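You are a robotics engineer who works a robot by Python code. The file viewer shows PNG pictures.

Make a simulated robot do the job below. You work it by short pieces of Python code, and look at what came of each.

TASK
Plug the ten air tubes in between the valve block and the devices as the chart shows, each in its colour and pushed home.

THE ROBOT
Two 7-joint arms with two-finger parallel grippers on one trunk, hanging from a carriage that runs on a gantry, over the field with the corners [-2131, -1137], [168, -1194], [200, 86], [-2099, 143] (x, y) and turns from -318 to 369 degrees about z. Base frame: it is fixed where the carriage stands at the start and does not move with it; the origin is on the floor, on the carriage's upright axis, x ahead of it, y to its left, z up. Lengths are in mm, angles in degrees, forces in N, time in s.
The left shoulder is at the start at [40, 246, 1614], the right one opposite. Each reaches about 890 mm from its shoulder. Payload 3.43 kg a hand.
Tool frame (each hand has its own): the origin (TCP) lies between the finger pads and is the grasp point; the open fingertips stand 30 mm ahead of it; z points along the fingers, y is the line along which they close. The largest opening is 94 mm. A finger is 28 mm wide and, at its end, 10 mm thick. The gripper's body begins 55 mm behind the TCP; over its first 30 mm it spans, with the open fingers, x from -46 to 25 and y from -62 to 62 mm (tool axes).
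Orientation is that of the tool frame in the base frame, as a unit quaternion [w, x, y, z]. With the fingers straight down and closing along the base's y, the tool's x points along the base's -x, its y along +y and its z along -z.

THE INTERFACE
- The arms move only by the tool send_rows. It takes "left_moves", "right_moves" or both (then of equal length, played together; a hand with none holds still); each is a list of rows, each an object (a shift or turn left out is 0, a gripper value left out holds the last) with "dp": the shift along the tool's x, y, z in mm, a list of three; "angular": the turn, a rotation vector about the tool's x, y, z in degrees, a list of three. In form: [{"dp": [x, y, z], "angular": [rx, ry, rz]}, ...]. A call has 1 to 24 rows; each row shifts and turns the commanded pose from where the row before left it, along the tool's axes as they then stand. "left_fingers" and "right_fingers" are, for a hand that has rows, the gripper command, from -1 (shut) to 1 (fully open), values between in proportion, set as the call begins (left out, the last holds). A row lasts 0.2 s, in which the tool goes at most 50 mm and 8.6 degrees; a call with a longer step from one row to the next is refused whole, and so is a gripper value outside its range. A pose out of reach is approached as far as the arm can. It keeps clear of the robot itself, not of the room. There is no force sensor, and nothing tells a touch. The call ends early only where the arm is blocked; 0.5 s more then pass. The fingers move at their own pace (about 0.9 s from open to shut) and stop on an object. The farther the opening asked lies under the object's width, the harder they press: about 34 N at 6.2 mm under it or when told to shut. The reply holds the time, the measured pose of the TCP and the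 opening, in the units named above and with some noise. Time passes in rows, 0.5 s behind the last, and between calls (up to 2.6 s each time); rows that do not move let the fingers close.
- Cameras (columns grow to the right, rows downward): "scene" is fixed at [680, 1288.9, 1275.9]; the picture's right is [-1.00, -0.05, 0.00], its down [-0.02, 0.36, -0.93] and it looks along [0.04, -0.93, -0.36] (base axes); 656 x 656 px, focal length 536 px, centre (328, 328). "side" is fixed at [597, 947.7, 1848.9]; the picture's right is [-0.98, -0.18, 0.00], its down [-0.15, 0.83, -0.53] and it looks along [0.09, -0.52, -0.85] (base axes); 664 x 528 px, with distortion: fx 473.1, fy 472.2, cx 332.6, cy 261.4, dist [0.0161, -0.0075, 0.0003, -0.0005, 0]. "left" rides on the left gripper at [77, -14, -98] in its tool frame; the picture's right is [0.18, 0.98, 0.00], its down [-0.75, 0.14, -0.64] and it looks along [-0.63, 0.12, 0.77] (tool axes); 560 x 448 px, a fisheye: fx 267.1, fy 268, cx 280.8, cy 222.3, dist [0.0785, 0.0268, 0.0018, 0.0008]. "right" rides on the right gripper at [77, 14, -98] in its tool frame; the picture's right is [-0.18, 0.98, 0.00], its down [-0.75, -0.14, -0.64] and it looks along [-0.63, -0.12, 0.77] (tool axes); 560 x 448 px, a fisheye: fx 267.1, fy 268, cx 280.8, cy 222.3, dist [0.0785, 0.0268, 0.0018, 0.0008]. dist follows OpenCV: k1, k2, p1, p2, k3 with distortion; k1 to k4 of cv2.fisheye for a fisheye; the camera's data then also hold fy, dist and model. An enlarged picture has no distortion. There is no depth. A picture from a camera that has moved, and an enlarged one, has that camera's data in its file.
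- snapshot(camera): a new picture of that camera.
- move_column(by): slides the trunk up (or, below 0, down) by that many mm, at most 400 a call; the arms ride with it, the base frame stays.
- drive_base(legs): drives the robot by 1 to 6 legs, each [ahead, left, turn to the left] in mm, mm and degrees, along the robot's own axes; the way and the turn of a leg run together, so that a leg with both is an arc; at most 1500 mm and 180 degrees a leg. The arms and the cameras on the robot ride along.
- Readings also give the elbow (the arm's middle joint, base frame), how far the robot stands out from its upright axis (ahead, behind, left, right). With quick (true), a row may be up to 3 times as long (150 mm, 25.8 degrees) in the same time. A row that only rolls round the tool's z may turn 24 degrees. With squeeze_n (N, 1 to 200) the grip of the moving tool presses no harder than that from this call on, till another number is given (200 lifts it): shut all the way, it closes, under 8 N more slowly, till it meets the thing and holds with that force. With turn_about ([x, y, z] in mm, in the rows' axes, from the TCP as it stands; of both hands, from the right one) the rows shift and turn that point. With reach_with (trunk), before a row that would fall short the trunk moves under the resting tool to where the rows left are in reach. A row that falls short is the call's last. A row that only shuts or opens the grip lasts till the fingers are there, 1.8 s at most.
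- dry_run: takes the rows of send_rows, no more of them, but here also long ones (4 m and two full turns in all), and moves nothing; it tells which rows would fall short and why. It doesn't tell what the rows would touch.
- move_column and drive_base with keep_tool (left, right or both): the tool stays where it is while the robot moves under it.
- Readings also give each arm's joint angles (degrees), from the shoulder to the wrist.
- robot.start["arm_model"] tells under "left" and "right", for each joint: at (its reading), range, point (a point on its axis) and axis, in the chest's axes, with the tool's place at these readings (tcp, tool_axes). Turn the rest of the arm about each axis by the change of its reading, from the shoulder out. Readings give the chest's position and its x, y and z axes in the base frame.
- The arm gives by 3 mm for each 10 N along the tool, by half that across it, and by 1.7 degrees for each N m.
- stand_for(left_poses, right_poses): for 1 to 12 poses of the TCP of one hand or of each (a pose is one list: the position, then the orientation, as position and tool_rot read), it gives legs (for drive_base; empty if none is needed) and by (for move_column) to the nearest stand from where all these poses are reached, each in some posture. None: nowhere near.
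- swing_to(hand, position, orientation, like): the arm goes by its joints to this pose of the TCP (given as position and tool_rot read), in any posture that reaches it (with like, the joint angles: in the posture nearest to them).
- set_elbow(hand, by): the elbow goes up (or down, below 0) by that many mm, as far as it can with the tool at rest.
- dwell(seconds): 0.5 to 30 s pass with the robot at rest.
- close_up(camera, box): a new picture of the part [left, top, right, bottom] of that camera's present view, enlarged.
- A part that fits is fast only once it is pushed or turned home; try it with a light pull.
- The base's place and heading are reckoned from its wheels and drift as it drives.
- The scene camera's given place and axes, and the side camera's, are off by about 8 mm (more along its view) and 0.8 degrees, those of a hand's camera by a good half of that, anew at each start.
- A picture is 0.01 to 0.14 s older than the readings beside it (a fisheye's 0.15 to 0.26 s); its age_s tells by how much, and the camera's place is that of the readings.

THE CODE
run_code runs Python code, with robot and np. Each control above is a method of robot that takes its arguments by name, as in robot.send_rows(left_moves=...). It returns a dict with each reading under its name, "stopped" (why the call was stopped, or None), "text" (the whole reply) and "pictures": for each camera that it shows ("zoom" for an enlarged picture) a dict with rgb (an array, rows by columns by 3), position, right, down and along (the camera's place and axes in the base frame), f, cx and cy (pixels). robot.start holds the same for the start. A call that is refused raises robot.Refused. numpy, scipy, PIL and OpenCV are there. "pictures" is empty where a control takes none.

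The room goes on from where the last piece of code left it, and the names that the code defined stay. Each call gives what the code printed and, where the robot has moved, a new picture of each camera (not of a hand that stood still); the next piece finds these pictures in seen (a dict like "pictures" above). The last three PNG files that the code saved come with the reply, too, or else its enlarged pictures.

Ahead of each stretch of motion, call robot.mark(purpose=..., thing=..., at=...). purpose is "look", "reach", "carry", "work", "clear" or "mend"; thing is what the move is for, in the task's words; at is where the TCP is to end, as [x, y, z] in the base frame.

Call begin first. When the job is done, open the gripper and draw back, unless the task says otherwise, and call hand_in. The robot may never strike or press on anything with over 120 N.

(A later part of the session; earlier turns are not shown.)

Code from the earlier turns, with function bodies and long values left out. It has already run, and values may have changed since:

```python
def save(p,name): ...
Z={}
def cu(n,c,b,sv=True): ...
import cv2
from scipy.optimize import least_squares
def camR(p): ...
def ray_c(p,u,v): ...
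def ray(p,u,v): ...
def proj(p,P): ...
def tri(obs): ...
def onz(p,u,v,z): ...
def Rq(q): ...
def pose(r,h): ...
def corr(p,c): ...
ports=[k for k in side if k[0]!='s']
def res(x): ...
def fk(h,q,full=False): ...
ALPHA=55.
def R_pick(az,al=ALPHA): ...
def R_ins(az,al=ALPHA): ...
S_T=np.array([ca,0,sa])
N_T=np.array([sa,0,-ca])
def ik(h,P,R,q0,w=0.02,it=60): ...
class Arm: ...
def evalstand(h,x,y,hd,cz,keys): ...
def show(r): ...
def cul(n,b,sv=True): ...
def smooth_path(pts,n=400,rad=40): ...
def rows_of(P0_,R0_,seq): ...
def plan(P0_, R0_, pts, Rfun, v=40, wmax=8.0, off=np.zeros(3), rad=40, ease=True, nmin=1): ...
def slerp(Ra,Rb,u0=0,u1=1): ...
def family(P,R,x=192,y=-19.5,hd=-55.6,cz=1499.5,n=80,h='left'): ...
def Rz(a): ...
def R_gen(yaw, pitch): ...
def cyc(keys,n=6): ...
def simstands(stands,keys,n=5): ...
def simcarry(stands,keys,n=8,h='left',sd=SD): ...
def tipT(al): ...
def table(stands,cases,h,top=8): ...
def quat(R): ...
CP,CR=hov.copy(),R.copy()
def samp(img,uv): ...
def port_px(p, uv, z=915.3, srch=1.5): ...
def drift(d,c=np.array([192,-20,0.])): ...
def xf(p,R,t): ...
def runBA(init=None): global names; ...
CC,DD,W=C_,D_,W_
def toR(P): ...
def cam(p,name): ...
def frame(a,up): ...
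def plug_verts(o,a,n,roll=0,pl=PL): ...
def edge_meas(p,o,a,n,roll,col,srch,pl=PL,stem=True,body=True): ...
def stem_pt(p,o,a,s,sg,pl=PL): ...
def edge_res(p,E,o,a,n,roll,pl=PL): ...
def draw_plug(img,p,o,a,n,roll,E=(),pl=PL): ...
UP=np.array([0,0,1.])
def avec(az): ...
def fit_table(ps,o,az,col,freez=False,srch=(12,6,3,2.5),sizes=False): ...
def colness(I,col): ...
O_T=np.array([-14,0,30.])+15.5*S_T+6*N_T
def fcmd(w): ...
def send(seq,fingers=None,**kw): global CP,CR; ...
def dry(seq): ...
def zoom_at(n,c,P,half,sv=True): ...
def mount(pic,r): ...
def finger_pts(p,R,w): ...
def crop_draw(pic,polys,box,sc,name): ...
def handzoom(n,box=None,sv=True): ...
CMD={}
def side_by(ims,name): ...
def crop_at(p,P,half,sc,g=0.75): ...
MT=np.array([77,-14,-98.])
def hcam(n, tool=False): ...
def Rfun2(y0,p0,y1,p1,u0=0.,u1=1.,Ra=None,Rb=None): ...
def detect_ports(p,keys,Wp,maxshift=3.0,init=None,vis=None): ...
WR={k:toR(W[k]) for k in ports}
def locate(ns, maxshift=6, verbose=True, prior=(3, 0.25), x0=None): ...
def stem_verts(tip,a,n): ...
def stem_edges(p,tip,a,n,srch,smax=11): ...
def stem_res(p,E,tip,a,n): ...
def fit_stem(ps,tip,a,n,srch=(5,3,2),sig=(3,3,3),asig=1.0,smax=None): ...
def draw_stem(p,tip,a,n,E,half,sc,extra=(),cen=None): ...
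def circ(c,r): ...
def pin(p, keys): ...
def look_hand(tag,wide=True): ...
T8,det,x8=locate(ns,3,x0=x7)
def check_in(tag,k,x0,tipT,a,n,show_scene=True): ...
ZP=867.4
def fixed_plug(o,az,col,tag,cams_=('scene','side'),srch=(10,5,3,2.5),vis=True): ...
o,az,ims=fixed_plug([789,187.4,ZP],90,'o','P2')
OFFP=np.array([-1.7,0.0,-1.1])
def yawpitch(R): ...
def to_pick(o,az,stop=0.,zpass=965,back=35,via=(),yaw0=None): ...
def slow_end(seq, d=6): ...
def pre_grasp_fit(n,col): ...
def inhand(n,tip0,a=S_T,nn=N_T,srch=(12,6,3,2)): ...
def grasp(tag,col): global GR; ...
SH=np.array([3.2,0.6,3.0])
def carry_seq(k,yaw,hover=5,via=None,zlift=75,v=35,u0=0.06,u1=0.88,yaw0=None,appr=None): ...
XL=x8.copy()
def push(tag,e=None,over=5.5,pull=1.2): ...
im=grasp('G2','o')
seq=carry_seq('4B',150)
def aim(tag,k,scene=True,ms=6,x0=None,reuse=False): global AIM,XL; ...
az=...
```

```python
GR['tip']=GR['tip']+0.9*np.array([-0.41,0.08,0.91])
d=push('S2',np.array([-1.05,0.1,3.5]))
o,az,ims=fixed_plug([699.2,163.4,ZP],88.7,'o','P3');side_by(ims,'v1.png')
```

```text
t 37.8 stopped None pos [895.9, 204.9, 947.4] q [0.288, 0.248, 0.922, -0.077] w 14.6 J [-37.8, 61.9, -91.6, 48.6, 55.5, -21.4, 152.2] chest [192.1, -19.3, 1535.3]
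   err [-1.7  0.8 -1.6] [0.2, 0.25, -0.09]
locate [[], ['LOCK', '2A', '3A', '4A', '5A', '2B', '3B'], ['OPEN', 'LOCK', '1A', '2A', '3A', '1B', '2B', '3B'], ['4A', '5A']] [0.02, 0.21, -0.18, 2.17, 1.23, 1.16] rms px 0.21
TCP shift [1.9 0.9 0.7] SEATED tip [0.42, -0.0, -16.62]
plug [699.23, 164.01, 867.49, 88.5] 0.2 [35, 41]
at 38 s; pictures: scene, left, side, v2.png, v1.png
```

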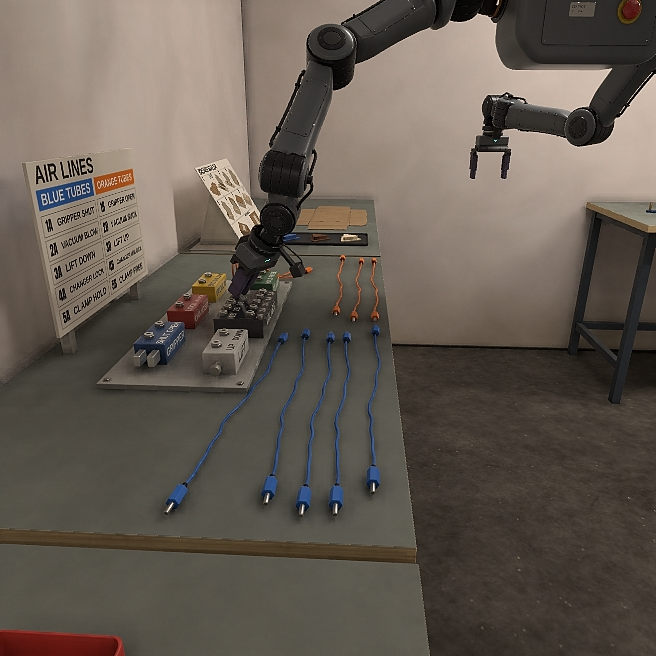

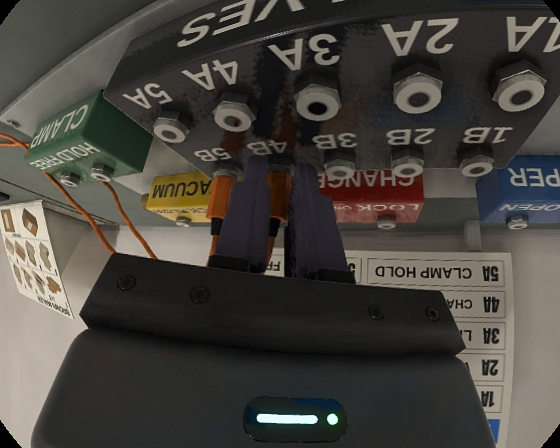

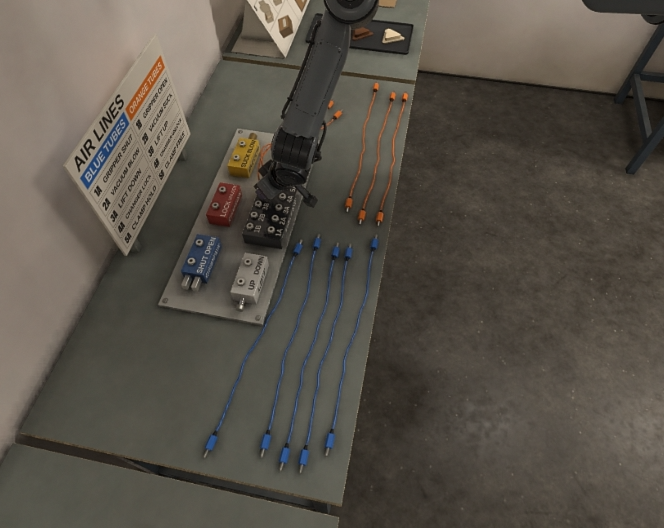

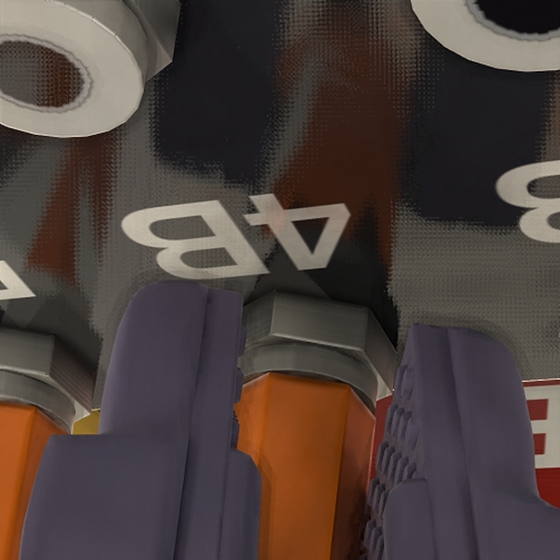

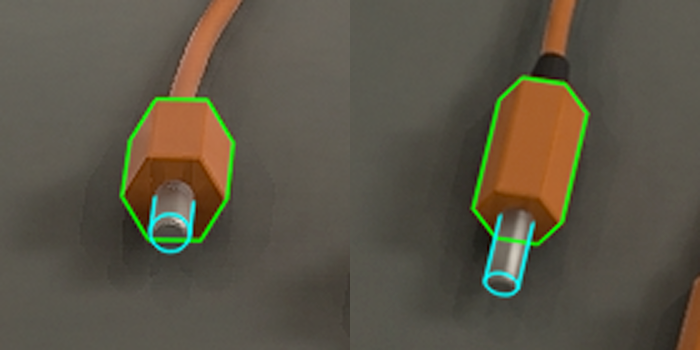

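```python
OFFP=np.array([-1.4,0.0,-0.9]);SH=np.array([2.0,0.8,2.4])
def release_and_go(seq,thing,k):
    robot.mark(purpose='clear',thing='plug in '+k,at=(CP-CR[:,2]*35).tolist())
    r=send([(CP,CR)],fcmd(25))
    robot.mark(purpose='reach',thing=thing,at=seq[-1][0].tolist())
    return send(seq+[seq[-1]])
def grasp(tag,col):
    global GR
    ot=pre_grasp_fit(tag+'a',col);d=ot-O_T
    if abs(d[1])>3.5 or abs(d@S_T)>3 or abs(d@N_T)>2.2: raise RuntimeError('plug not where expected')
    r=send([(CP,CR)],-1);handzoom(tag+'b',sv=False)
    ry=np.array([-0.41,0.08,0.91]);ot=ot+ry*0.5*(d@N_T)/0.86
    t0=ot+15.5*S_T;t0[1]=-0.45
    tip,a,nn,im=inhand(tag+'b',t0);GR=dict(tip=tip,a=a,n=nn,col=col,w=r['left_width']);return im
seq=slow_end(to_pick(o+OFFP,az))
if dry(seq):
    r=release_and_go(seq,'third orange tube, valve end','4B');handzoom('G3a',sv=False)
    cu('t3','side',[220,80,370,200]);
    grasp('G3','o');seq=carry_seq('3B',150)
    if 13<GR['w']<16 and dry(seq):
        robot.mark(purpose='carry',thing='orange tube to valve port 3B',at=seq[-1][0].tolist())
        r=send(seq+[seq[-1]]*2);aim('A3','3B')
```

```text
18 every row is in reach
t 38.7 stopped None pos [898.9, 204.2, 950.1] q [0.288, 0.248, 0.922, -0.077] w 24.6 J [-37.9, 62.2, -91.6, 49.0, 55.6, -21.4, 152.2] chest [192.4, -19.2, 1535.5]
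   err [1.3 0.1 1.1] [0.2, 0.25, -0.09]
t 42.8 stopped None pos [696.8, 130.3, 890.6] q [-0.322, 0.636, 0.619, 0.331] w 24.6 J [1.8, 56.1, -77.4, 62.9, -68.2, -14.3, 89.2] chest [192.5, -19.2, 1535.5]
   err [-0.2 -1.7  1.3] [-0.02, -0.01, -0.06]
before grip: s,n,y [0.42, 0.04, 0.01] yaw 0.22 e 0.25 120
t 43.6 stopped None pos [696.6, 130.5, 890.5] q [-0.322, 0.636, 0.619, 0.331] w 14.4 J [1.8, 56.1, -77.4, 62.9, -68.2, -14.3, 89.3] chest [192.4, -19.2, 1535.5]
   err [-0.4 -1.5  1.2] [-0.02, -0.01, -0.06]
stem in hand [8.77, -0.69, 52.03] [-0.33, 0.0, -0.24, -0.28, -0.11] 0.38 42
18 every row is in reach
t 47.7 stopped None pos [897.9, 238.5, 971.6] q [0.289, 0.247, 0.922, -0.077] w 14.4 J [-43.7, 59.8, -89.5, 44.8, 59.0, -20.6, 153.9] chest [191.4, -19.5, 1535.4]
   err [-0.6 -1.6  2.6] [0.14, 0.16, 0.02]
stem in hand [8.91, -0.54, 52.23] [0.24, 0.0, 0.15, -0.15, 0.27] 0.27 43
locate [['3B'], ['LOCK', 'SUCK', '1A', '2A', '3A', '4A', '1B', '2B', '3B'], ['SHUT', 'OPEN', 'LOCK', '1A', '2A', '1B', '2B', '3B'], ['SUCK', 'HOLD', 'FREE', '4A', '5A']] [0.03, 0.1, -0.02, 1.87, 0.39, 3.83] rms px 0.26
TCP shift [1.8 0.4 3.6] axis [0.002, -0.004, -1.0]
port local [0.08, 0.07, 0.0]
tip - port (hand) [-0.23, -0.39, 5.93]
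pin 4 [0.48, -0.62] sd [0.13, 0.18]
scene: depth 0.34 res 0.25 32 tip - port (both) [0.04, -0.52, 5.76]
at 48 s; pictures: scene, left, side, t3.png, v1.png
```

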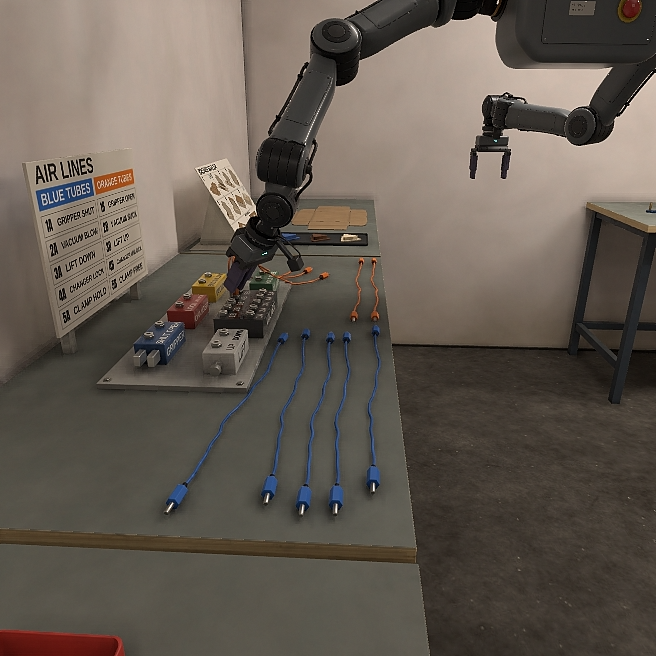

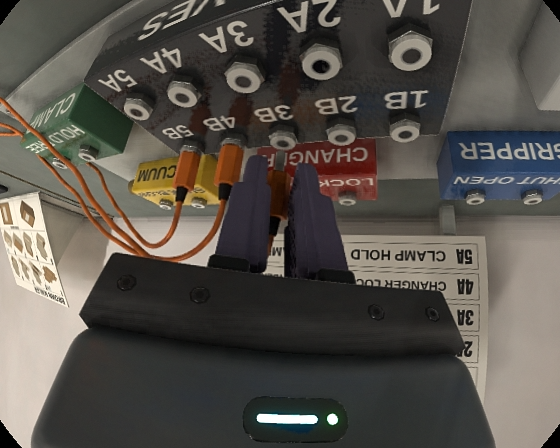

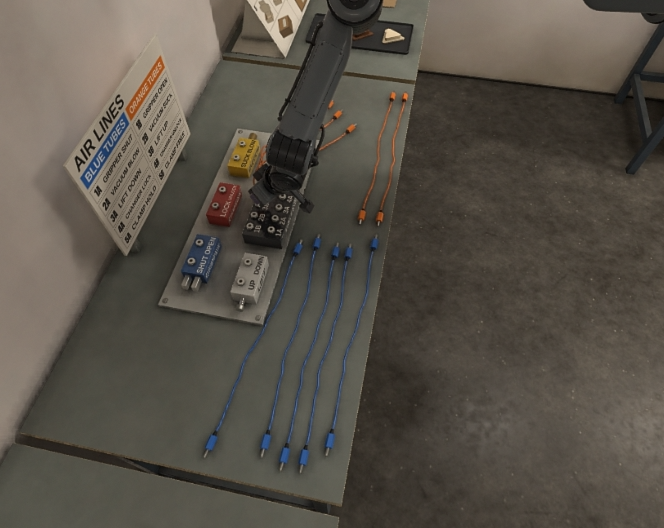

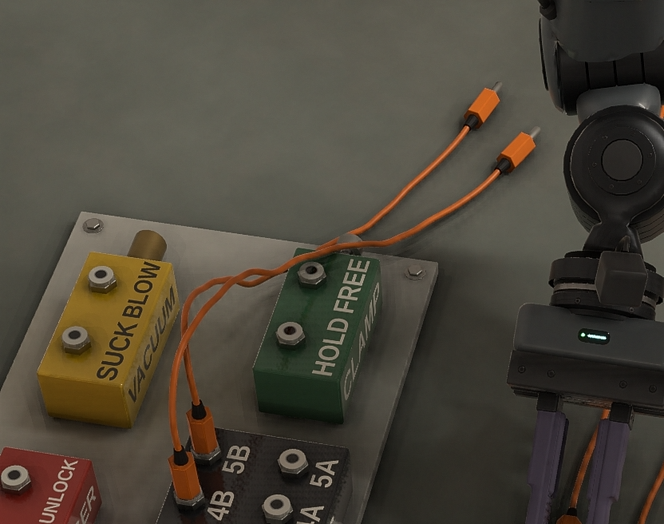

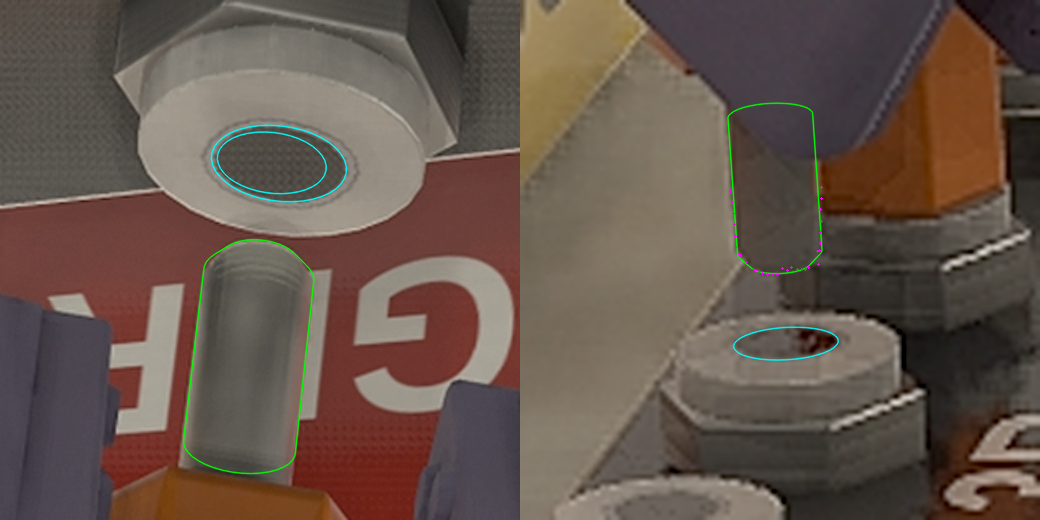

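```python
d=push('S3',(AIM['e']+AIM['e2'])/2)
o,az,ims=fixed_plug(toR(W['o4nt'])-15*avec(88),88,'o','P4');side_by(ims,'v1.png')
Qs=cam(robot.snapshot(camera='side')['pictures']['side'],'side')
pz=cam(cu('t4','side',[280,80,390,170]),'side')
def find_bodies(p,col,z=ZP+3,minlen=9):
    m=colness(p['rgb'],col)>(0.6 if col=='o' else 0.35);c=onz(p,p['rgb'].shape[1]/2,p['rgb'].shape[0]/2,z);s=p['f']/np.linalg.norm(c-p['position'])
    k=max(3,int(minlen*s)|1);mo=cv2.morphologyEx(m.astype(np.uint8),cv2.MORPH_OPEN,cv2.getStructuringElement(cv2.MORPH_ELLIPSE,(k,k)));n,lab=cv2.connectedComponents(mo);out=[]
    for i in range(1,n):
        v,u=np.nonzero(lab==i);P=np.array([onz(p,a,b,z) for a,b in zip(u[::5],v[::5])])[:,:2];c=P.mean(0);w,V=np.linalg.eigh(np.cov(P.T));out.append((c,np.degrees(np.arctan2(V[1,1],V[0,1]))%180,np.sqrt(w)))
    return out
for b in find_bodies(pz,'o'): print(b)
```

```text
t 50.2 stopped None pos [897.7, 239.1, 947.7] q [0.289, 0.246, 0.922, -0.077] w 14.4 J [-42.5, 54.8, -87.8, 36.6, 56.4, -17.4, 155.8] chest [191.2, -19.5, 1535.1]
   err [-0.9 -1.5 -0.4] [0.11, 0.16, 0.13]
locate [[], ['LOCK', '1A', '2A', '3A', '4A', '1B', '2B'], ['SHUT', 'LOCK', '1A', '2A', '1B', '2B'], ['SUCK', '3A', '4A', '5A']] [-0.08, 0.14, -0.07, 1.67, 0.93, 2.82] rms px 0.21
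TCP shift [1.5 0.8 2.6] SEATED tip [-0.38, 0.38, -15.99]
plug [659.94, 198.97, 867.38, 86.43] 0.23 [35, 41]
(array([ 633.6, -297.4]), np.float64(91.98865816908116), array([2. , 6.9]))
(array([ 783.6, -186.9]), np.float64(80.3910124464861), array([4.4, 8. ]))
(array([ 735. , -132.5]), np.float64(71.7760868917347), array([4.6, 8. ]))
at 50 s; pictures: scene, left, side, v2.png, v1.png, t4.png
```

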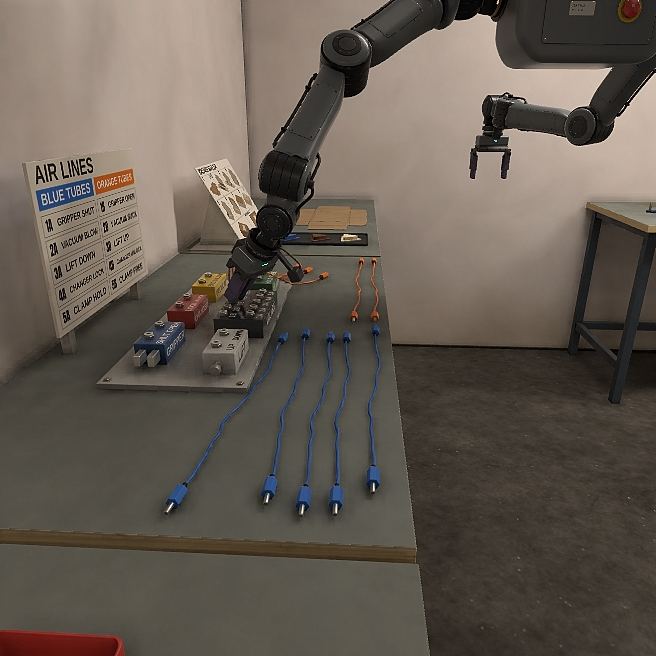

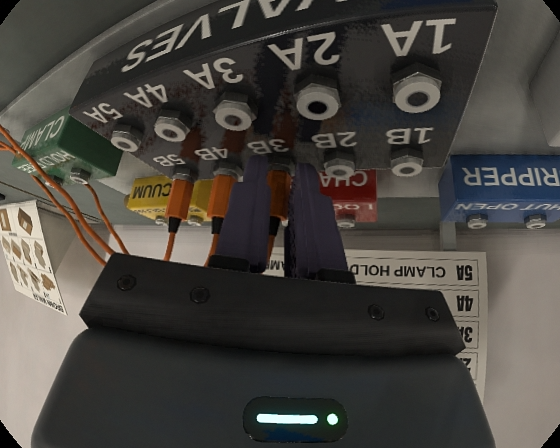

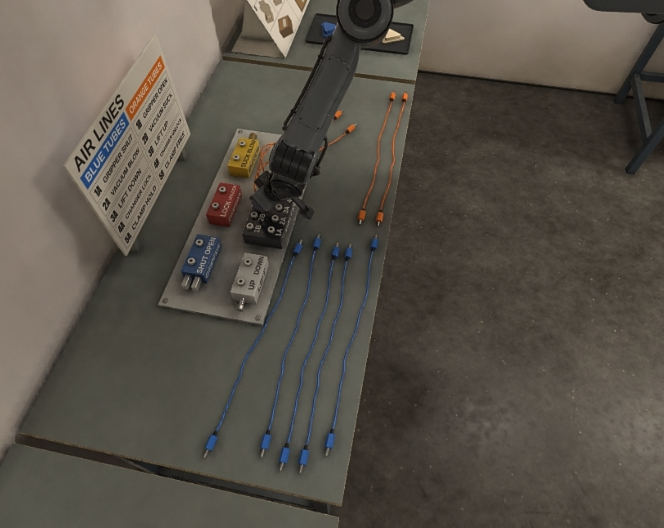

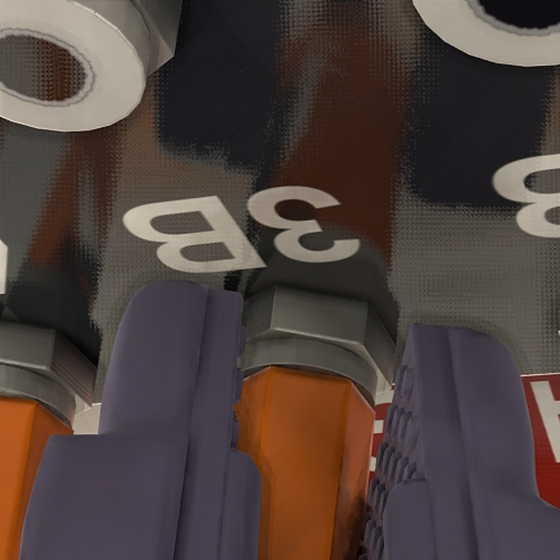

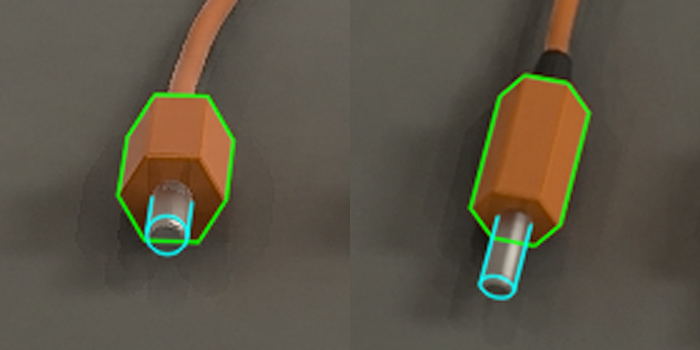

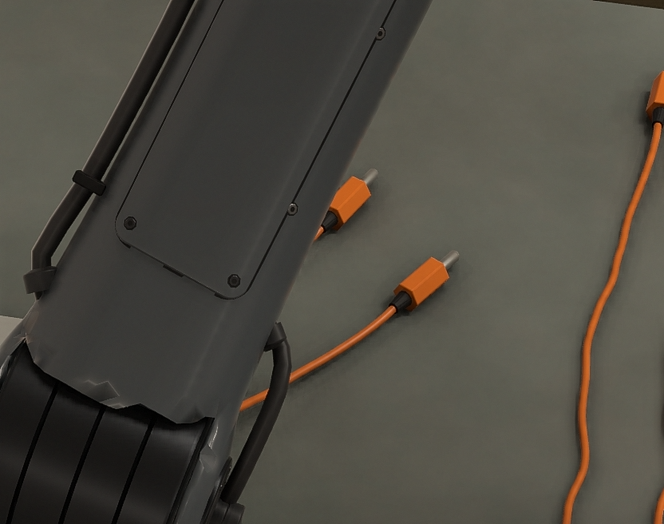

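```python
seq=slow_end(to_pick(o+OFFP,az))
if dry(seq):
    r=release_and_go(seq,'fourth orange tube, valve end','3B');handzoom('G4a',sv=False)
    grasp('G4','o');seq=carry_seq('2B',152)
    if 13<GR['w']<16 and dry(seq):
        robot.mark(purpose='carry',thing='orange tube to valve port 2B',at=seq[-1][0].tolist())
        r=send(seq+[seq[-1]]*2);aim('A4','2B')
```

```text
18 every row is in reach
t 51.1 stopped None pos [899.0, 240.1, 950.2] q [0.288, 0.247, 0.922, -0.077] w 24.3 J [-42.6, 55.0, -87.8, 36.7, 56.4, -17.3, 155.8] chest [191.4, -19.5, 1535.4]
   err [ 0.4 -0.5  2.1] [0.17, 0.26, 0.01]
t 55.1 stopped None pos [655.7, 168.3, 889.8] q [-0.318, 0.646, 0.606, 0.337] w 24.3 J [0.1, 56.1, -83.2, 70.9, -63.6, -17.3, 96.3] chest [191.0, -19.6, 1534.6]
   err [-0.8  1.3  0.6] [0.24, 0.12, -0.02]
before grip: s,n,y [-1.78, -2.55, 0.07] yaw 0.33 e 0.22 121
Traceback (most recent call last):
  File "code44", line 5, in <module>
    grasp('G4','o');seq=carry_seq('2B',152)
    ~~~~~^^^^^^^^^^
  File "code42", line 11, in grasp
    if abs(d[1])>3.5 or abs(d@S_T)>3 or abs(d@N_T)>2.2: raise RuntimeError('plug not where expected')
                                                        ^^^^^^^^^^^^^^^^^^^^^^^^^^^^^^^^^^^^^^^^^^^^^
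RuntimeError: plug not where expected
at 55 s; pictures: scene, left, side, 167_zoom.png
```

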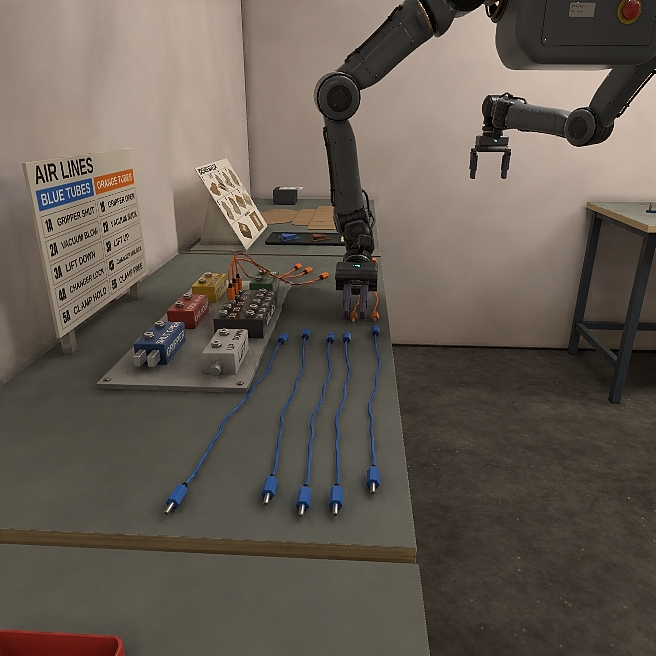

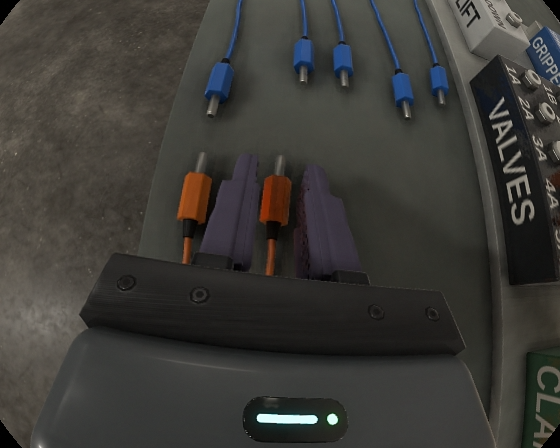

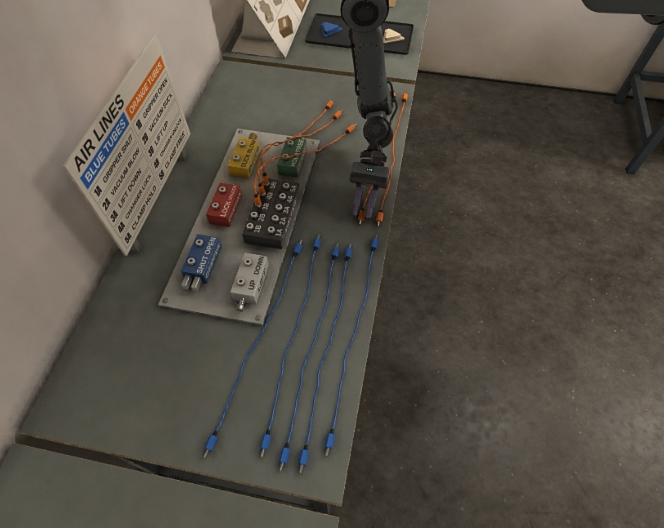

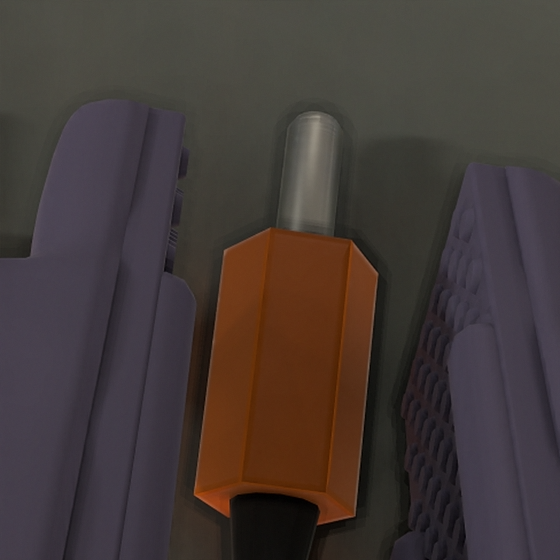

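```python
pc=zoom_at('G4c','scene',o,55,False);psd=zoom_at('G4d','side',o,55,False)
def fingers_overlay(p,P,R,w,cen,half=60,sc=4):
    u,v=np.round(proj(p,cen)[0]).astype(int);im=crop_at(p,cen,half,sc,0.65);f=lambda uv:(np.asarray(uv)-[u-half,v-half]+0.5)*sc-0.5
    for F in finger_pts(P,R,w): cv2.polylines(im,[np.round(f(proj(p,F))*16).astype(np.int32)],False,(0,255,0),1,cv2.LINE_AA,4)
    return im
o2_=np.array([733.3,172.4,867.4]);P4,R4=CMD['L4a']
side_by([fingers_overlay(pc,o-CR@O_T,CR,12.8,o+[0,0,5]),fingers_overlay(psd,o-CR@O_T,CR,12.8,o+[0,0,5]),fingers_overlay(cam(Z['L4c'],'scene'),o2_-R4@O_T,R4,12.8,o2_+[0,0,5])],'v1.png')
print(Z['G4a']['position']-(CP+CR@MT),Z['G3a']['position']-(CMD['G3a'][0]+CMD['G3a'][1]@MT))
```

```text
[0.9 1.2 1.7] [ 1.2 -1.6  1.3]
at 55 s; pictures: v1.png
```

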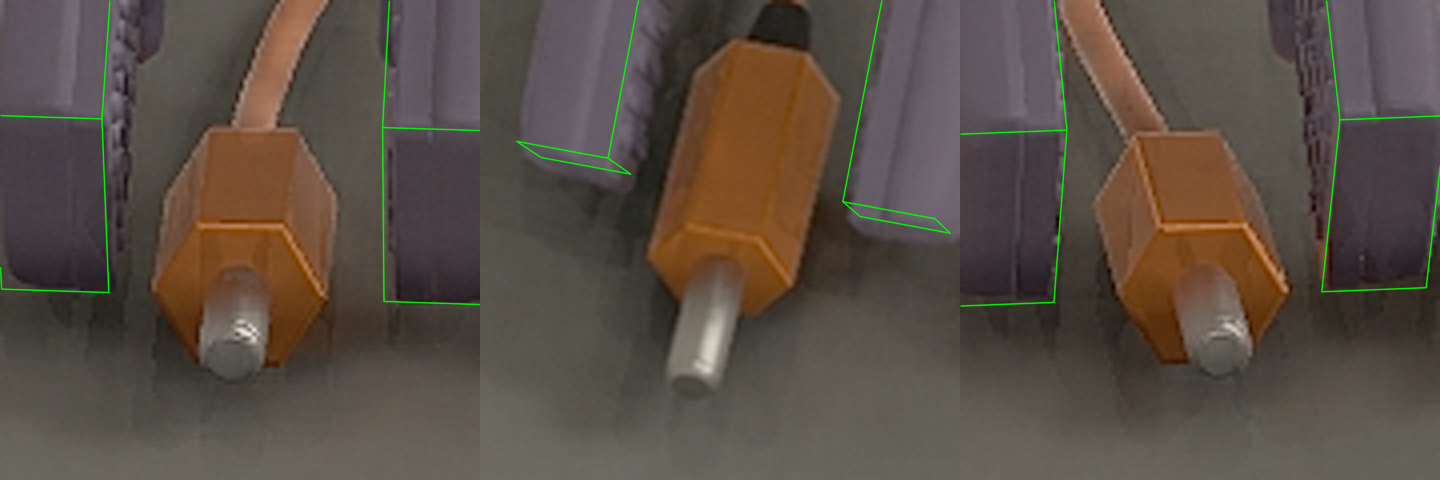

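```python
RY=np.array([-0.41,0.08,0.91])
def grasp(tag,col):
    global GR
    ot=pre_grasp_fit(tag+'a',col);d=ot-O_T
    if abs(d[1])>4.5 or abs(d@S_T)>6 or abs(d@N_T)>5: raise RuntimeError('plug not where expected')
    if abs(d[1])>2 or abs(d@S_T)>1.6 or d@N_T<-1.5:
        c=d+RY*0.35*(d@N_T)/0.86;P1=CP+CR@c;print('correct',P1-CP)
        send([(P1,CR)]*2);handzoom(tag+'a',sv=False);ot=pre_grasp_fit(tag+'a',col);d=ot-O_T
    r=send([(CP,CR)],-1);handzoom(tag+'b',sv=False)
    ot=ot+RY*0.4*(d@N_T)/0.86
    t0=ot+15.5*S_T;t0[1]=-0.45
    tip,a,nn,im=inhand(tag+'b',t0);GR=dict(tip=tip,a=a,n=nn,col=col,w=r['left_width']);return im
grasp('G4','o');seq=carry_seq('2B',152)
if 13<GR['w']<16 and dry(seq):
    robot.mark(purpose='carry',thing='orange tube to valve port 2B',at=seq[-1][0].tolist())
    r=send(seq+[seq[-1]]*2);aim('A4','2B')
```

```text
before grip: s,n,y [-1.78, -2.55, 0.07] yaw 0.33 e 0.22 121
correct [-0.2 -2.3 -1.7]
t 55.8 stopped None pos [656.9, 164.7, 888.3] q [-0.317, 0.646, 0.606, 0.338] w 24.3 J [0.4, 55.8, -83.1, 70.4, -63.8, -17.2, 96.1] chest [191.1, -19.6, 1534.6]
   err [0.5 0.  0.8] [0.23, -0.02, -0.09]
before grip: s,n,y [0.53, 1.14, -0.33] yaw 0.34 e 0.21 121
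t 56.5 stopped None pos [657.0, 164.6, 888.2] q [-0.317, 0.646, 0.606, 0.338] w 14.4 J [0.4, 55.8, -83.1, 70.4, -63.8, -17.2, 96.1] chest [191.1, -19.6, 1534.6]
   err [ 0.6 -0.1  0.7] [0.23, -0.02, -0.09]
stem in hand [10.22, -0.41, 52.94] [0.88, 0.0, 0.04, -0.21, 0.25] 0.4 39
18 every row is in reach
t 60.6 stopped None pos [899.0, 273.7, 970.4] q [0.292, 0.231, 0.925, -0.072] w 14.4 J [-47.2, 54.0, -87.6, 34.7, 59.1, -18.5, 159.5] chest [191.7, -20.2, 1533.2]
   err [-0.7 -1.3 -0.2] [0.08, -0.06, -0.01]
stem in hand [10.41, -0.28, 53.2] [0.32, 0.0, 0.13, -0.28, 0.35] 0.39 41
locate [['2B'], ['OPEN', '1A', '2A', '3A', '1B', '2B'], ['SHUT', 'OPEN', 'DOWN', '1A', '1B', '2B'], ['SUCK', 'HOLD', '3A', '4A', '5A']] [-0.11, -0.01, -0.07, 2.6, 0.49, 2.8] rms px 0.23
TCP shift [2.5 0.3 2.9] axis [0.006, 0.0, -1.0]
port local [0.01, 0.03, 0.0]
tip - port (hand) [0.68, -0.5, 5.2]
pin 4 [0.55, -0.65] sd [0.18, 0.14]
scene: depth -0.82 res 0.74 32 tip - port (both) [0.03, -0.23, 5.62]
at 61 s; pictures: scene, left, side, v1.png
```

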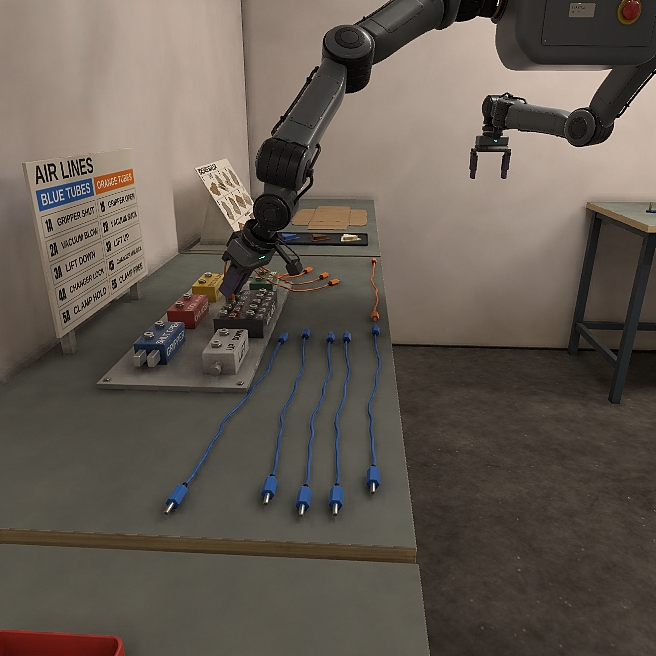

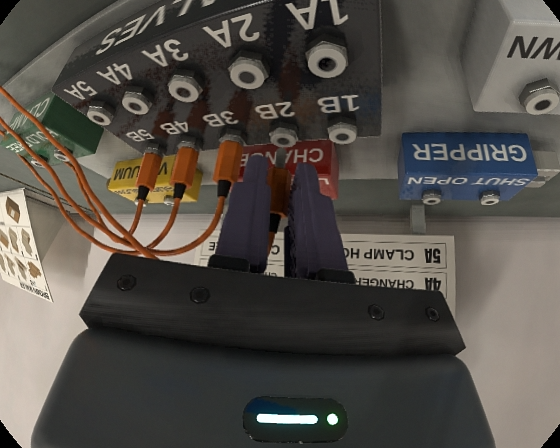

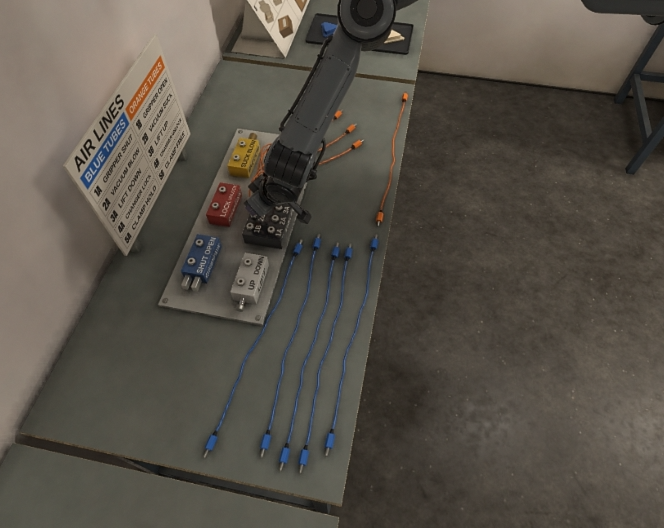

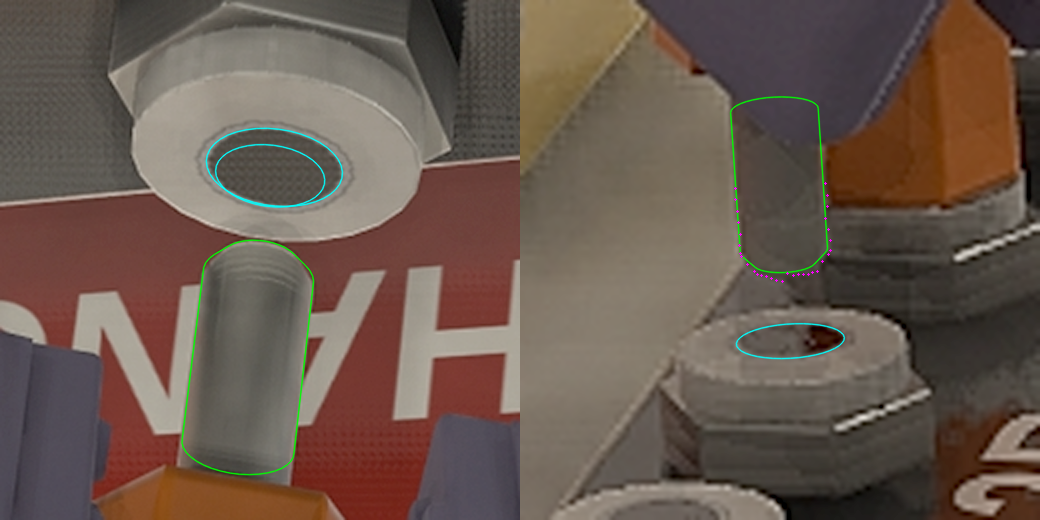

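```python
def best(): return AIM['e'] if AIM['e2'] is None or np.linalg.norm(AIM['e2']-AIM['e'])>1.6 else (AIM['e']+AIM['e2'])/2
def seated(d): return np.hypot(d[0],d[1])<1.2 and -17.2<d[2]<-15.5
d=push('S4',best())
if seated(d):
    o,az,ims=fixed_plug(toR(W['o5nt'])-15*avec(88),88,'o','P5');side_by(ims,'v3.png')
    seq=slow_end(to_pick(o+OFFP+[0,-0.5,-0.3],az))
    if dry(seq):
        r=release_and_go(seq,'fifth orange tube, valve end','2B');handzoom('G5a',sv=False)
        grasp('G5','o');seq=carry_seq('1B',152)
        if 13<GR['w']<16 and dry(seq):
            robot.mark(purpose='carry',thing='orange tube to valve port 1B',at=seq[-1][0].tolist())
            r=send(seq+[seq[-1]]*2);aim('A5','1B')
```

```text
t 63.1 stopped None pos [900.4, 274.3, 950.8] q [0.292, 0.23, 0.925, -0.072] w 14.4 J [-46.6, 46.8, -80.5, 23.3, 55.7, -10.5, 159.5] chest [191.8, -20.2, 1533.6]
   err [ 1.1 -1.1  0.7] [0.05, -0.05, 0.09]
locate [[], ['OPEN', '1A', '2A', '3A', '1B'], ['OPEN', 'DOWN', '1A', '1B'], ['2A', '3A', '4A', '5A']] [-0.16, -0.03, -0.04, 2.42, 0.69, 1.48] rms px 0.15
TCP shift [2.4 0.5 1.7] SEATED tip [0.21, 0.08, -16.53]
plug [612.95, 196.32, 867.02, 87.13] 0.3 [36, 40]
18 every row is in reach
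t 63.9 stopped None pos [899.8, 273.8, 950.8] q [0.292, 0.231, 0.925, -0.071] w 24.6 J [-46.8, 47.3, -80.5, 24.0, 55.8, -10.8, 159.2] chest [191.9, -20.9, 1534.6]
   err [ 0.5 -1.6  0.7] [0.19, -0.09, 0.02]
t 67.8 stopped None pos [608.0, 163.0, 888.9] q [-0.319, 0.642, 0.61, 0.336] w 24.6 J [-3.0, 53.1, -77.7, 74.2, -67.1, -22.1, 101.1] chest [191.2, -20.4, 1534.7]
   err [-1.9 -0.8  0.4] [0.23, -0.03, -0.07]
before grip: s,n,y [0.24, -1.33, 1.36] yaw 0.59 e 0.19 121
t 68.8 stopped None pos [607.7, 163.5, 889.1] q [-0.319, 0.642, 0.61, 0.336] w 14.8 J [-3.1, 53.1, -77.8, 74.3, -66.9, -22.1, 101.1] chest [191.3, -20.4, 1534.7]
   err [-2.2 -0.3  0.6] [0.23, -0.03, -0.07]
stem in hand [8.39, -0.65, 52.91] [0.68, 0.0, -0.2, -0.21, -0.17] 0.39 39
18 every row is in reach
t 73.4 stopped None pos [899.8, 311.1, 969.5] q [0.291, 0.231, 0.926, -0.073] w 14.8 J [-51.7, 36.2, -38.0, 12.4, 49.6, 23.6, 137.8] chest [191.6, -19.7, 1534.7]
   err [ 0.3 -0.8 -0. ] [0.01, 0.11, -0.03]
stem in hand [8.63, -0.32, 53.26] [0.42, 0.0, 0.33, -0.13, 0.14] 0.51 43
locate [['1B'], ['OPEN', '1A', '2A', '1B'], ['SHUT', 'OPEN', 'UP', 'DOWN', '1B'], ['2A', '3A', '4A']] [-0.18, 0.07, -0.28, 4.19, 1.22, 2.75] rms px 0.26
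TCP shift [3.9 0.6 2.8] axis [0.001, -0.007, -1.0]
port local [0.01, 0.03, 0.0]
tip - port (hand) [1.99, -0.28, 4.95]
pin 4 [0.48, -0.58] sd [0.12, 0.13]
scene: depth -2.6 res 0.31 20 tip - port (both) [-0.07, 0.61, 6.26]
at 73 s; pictures: scene, left, side, v2.png, v3.png, v1.png
```

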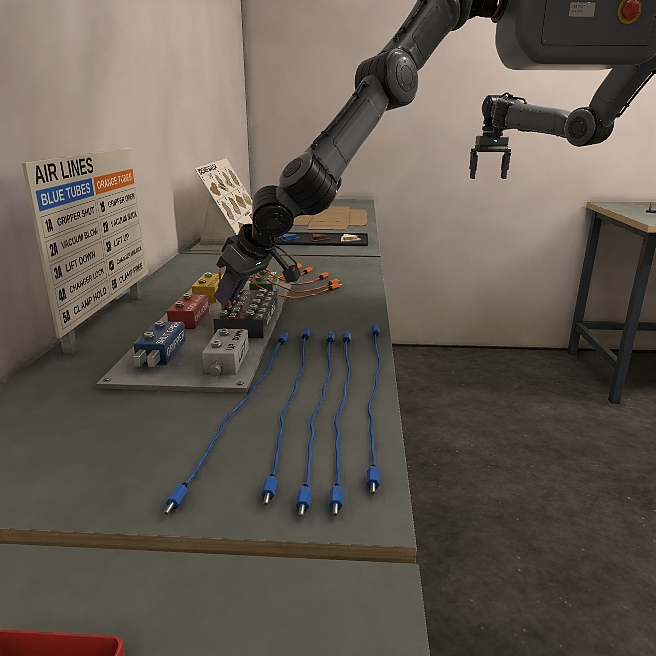

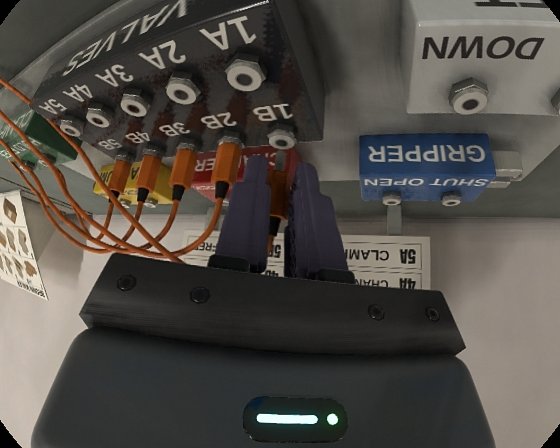

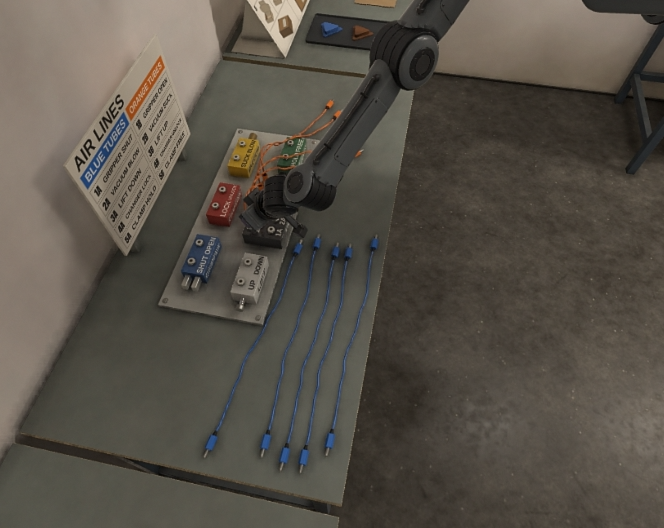

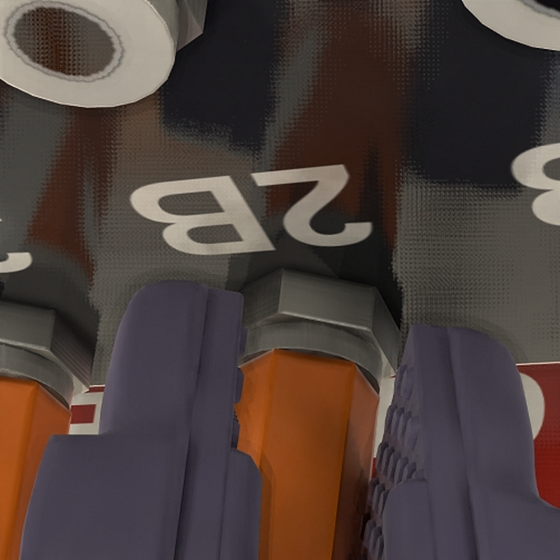

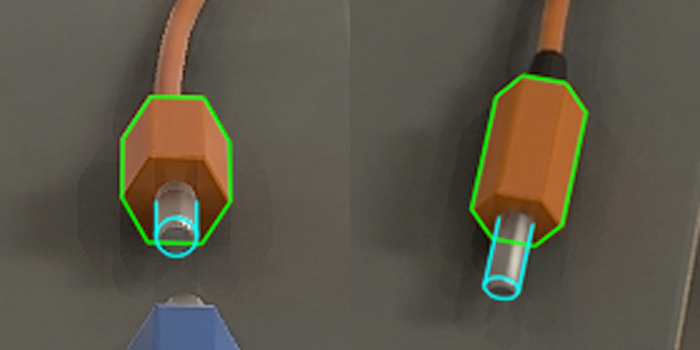

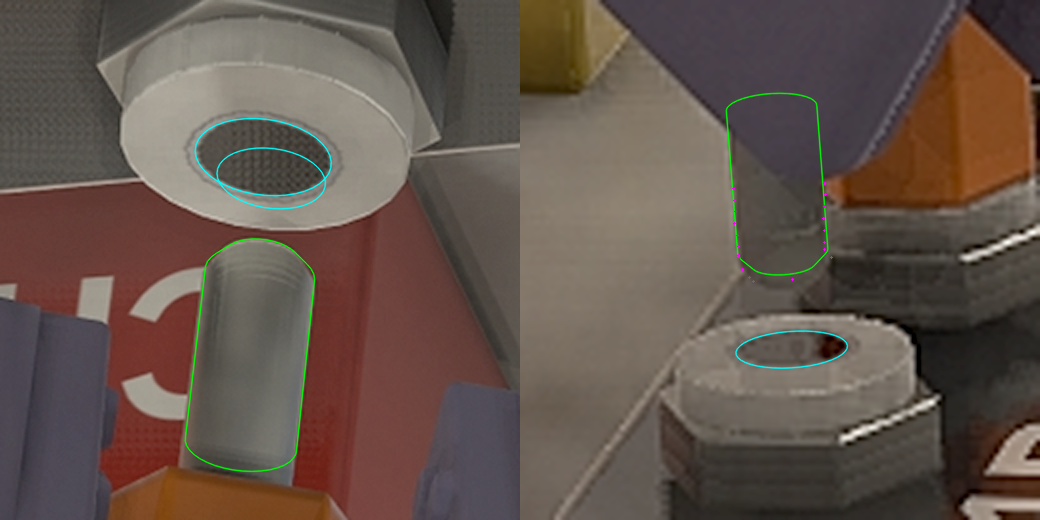

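```python
ok=dry([(CP-[0,0,z],CR) for z in(5,10,15,20,25,29)])
if ok:
    r=robot.dwell(seconds=0.5);show(r)
    aim('A5x','1B')
```

```text
6 every row is in reach
t 73.9 stopped None pos [899.9, 311.1, 969.5] q [0.291, 0.231, 0.926, -0.073] w 14.8 J [-51.7, 36.2, -38.1, 12.4, 49.7, 23.5, 137.9] chest [191.7, -19.7, 1534.7]
stem in hand [8.52, -0.29, 53.1] [-0.2, 0.0, 0.03, -0.06, 0.27] 0.35 43
locate [['1B'], ['OPEN', '1A', '2A', '1B'], ['SHUT', 'OPEN', 'UP', 'DOWN', '1B'], ['UNLOCK', '2A', '3A', '4A', '5A']] [-0.2, 0.09, -0.22, 3.44, 1.22, 2.16] rms px 0.29
TCP shift [3.2 0.7 2.2] axis [0.0, -0.008, -1.0]
port local [0.02, 0.03, 0.0]
tip - port (hand) [1.27, -0.17, 4.54]
pin 4 [0.47, -0.59] sd [0.12, 0.14]
scene: depth -1.49 res 0.26 30 tip - port (both) [0.08, 0.34, 5.29]
at 74 s; pictures: scene, side, v1.png
```

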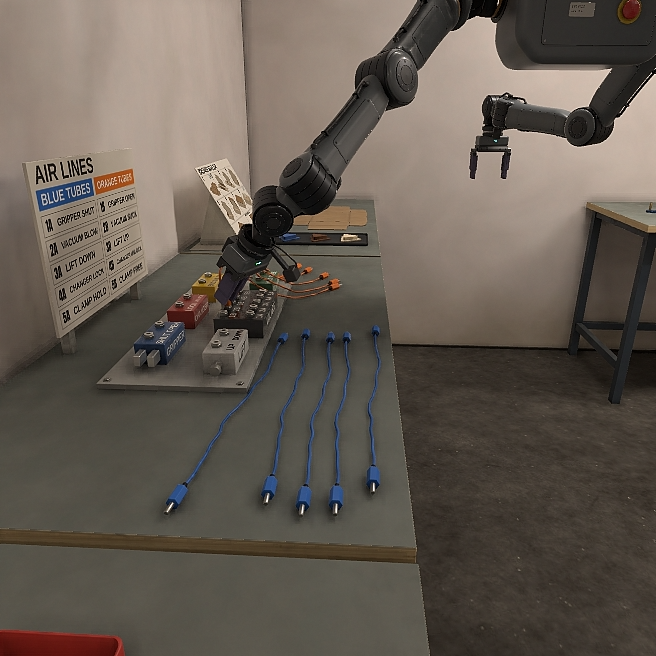

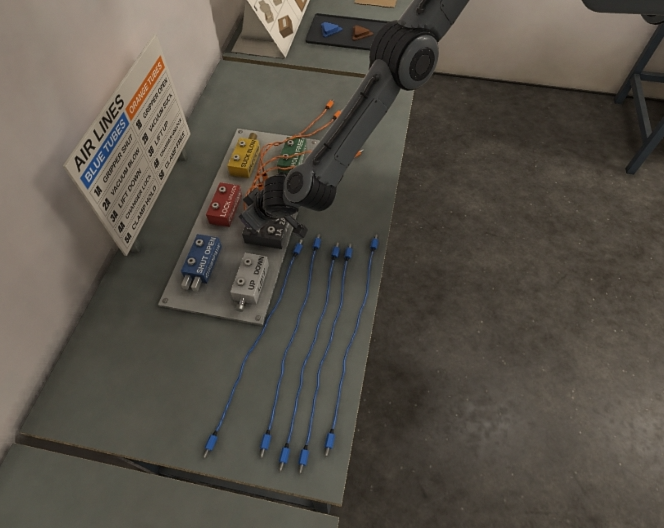

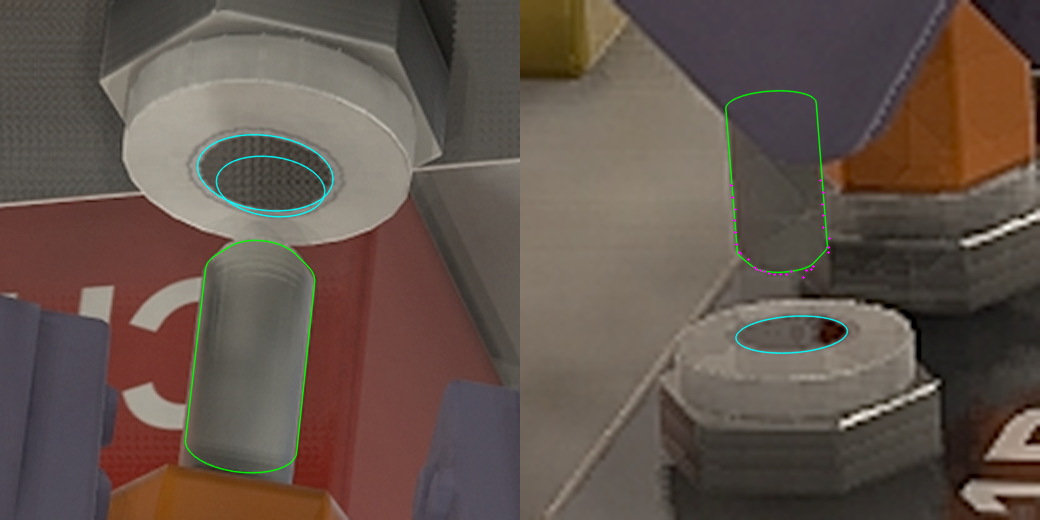

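```python
GR['tip']=GR['tip']-1.3*RY
d=push('S5',np.array([0.25,0.3,5.2]))
pz=cam(cu('t5','side',[230,80,380,200]),'side');pz2=cam(cu('t5c','scene',[220,240,350,320]),'scene')
```

```text
t 76.6 stopped None pos [900.3, 311.3, 948.7] q [0.29, 0.229, 0.927, -0.07] w 14.8 J [-51.2, 34.7, -17.7, 16.2, 35.2, 33.7, 117.1] chest [191.6, -19.6, 1534.4]
   err [ 1.  -0.3 -0.5] [0.29, 0.18, 0.3]
locate [[], ['OPEN', '1A', '2A'], ['SHUT', 'OPEN', 'UP', 'DOWN'], ['1A', '2A', '3A', '4A', '5A']] [-0.09, 0.22, -0.08, 3.52, 0.85, 1.43] rms px 0.27
TCP shift [3.3 0.6 1.1] SEATED tip [0.03, 0.11, -16.24]
at 77 s; pictures: scene, left, side, v2.png, t5.png, t5c.png
```

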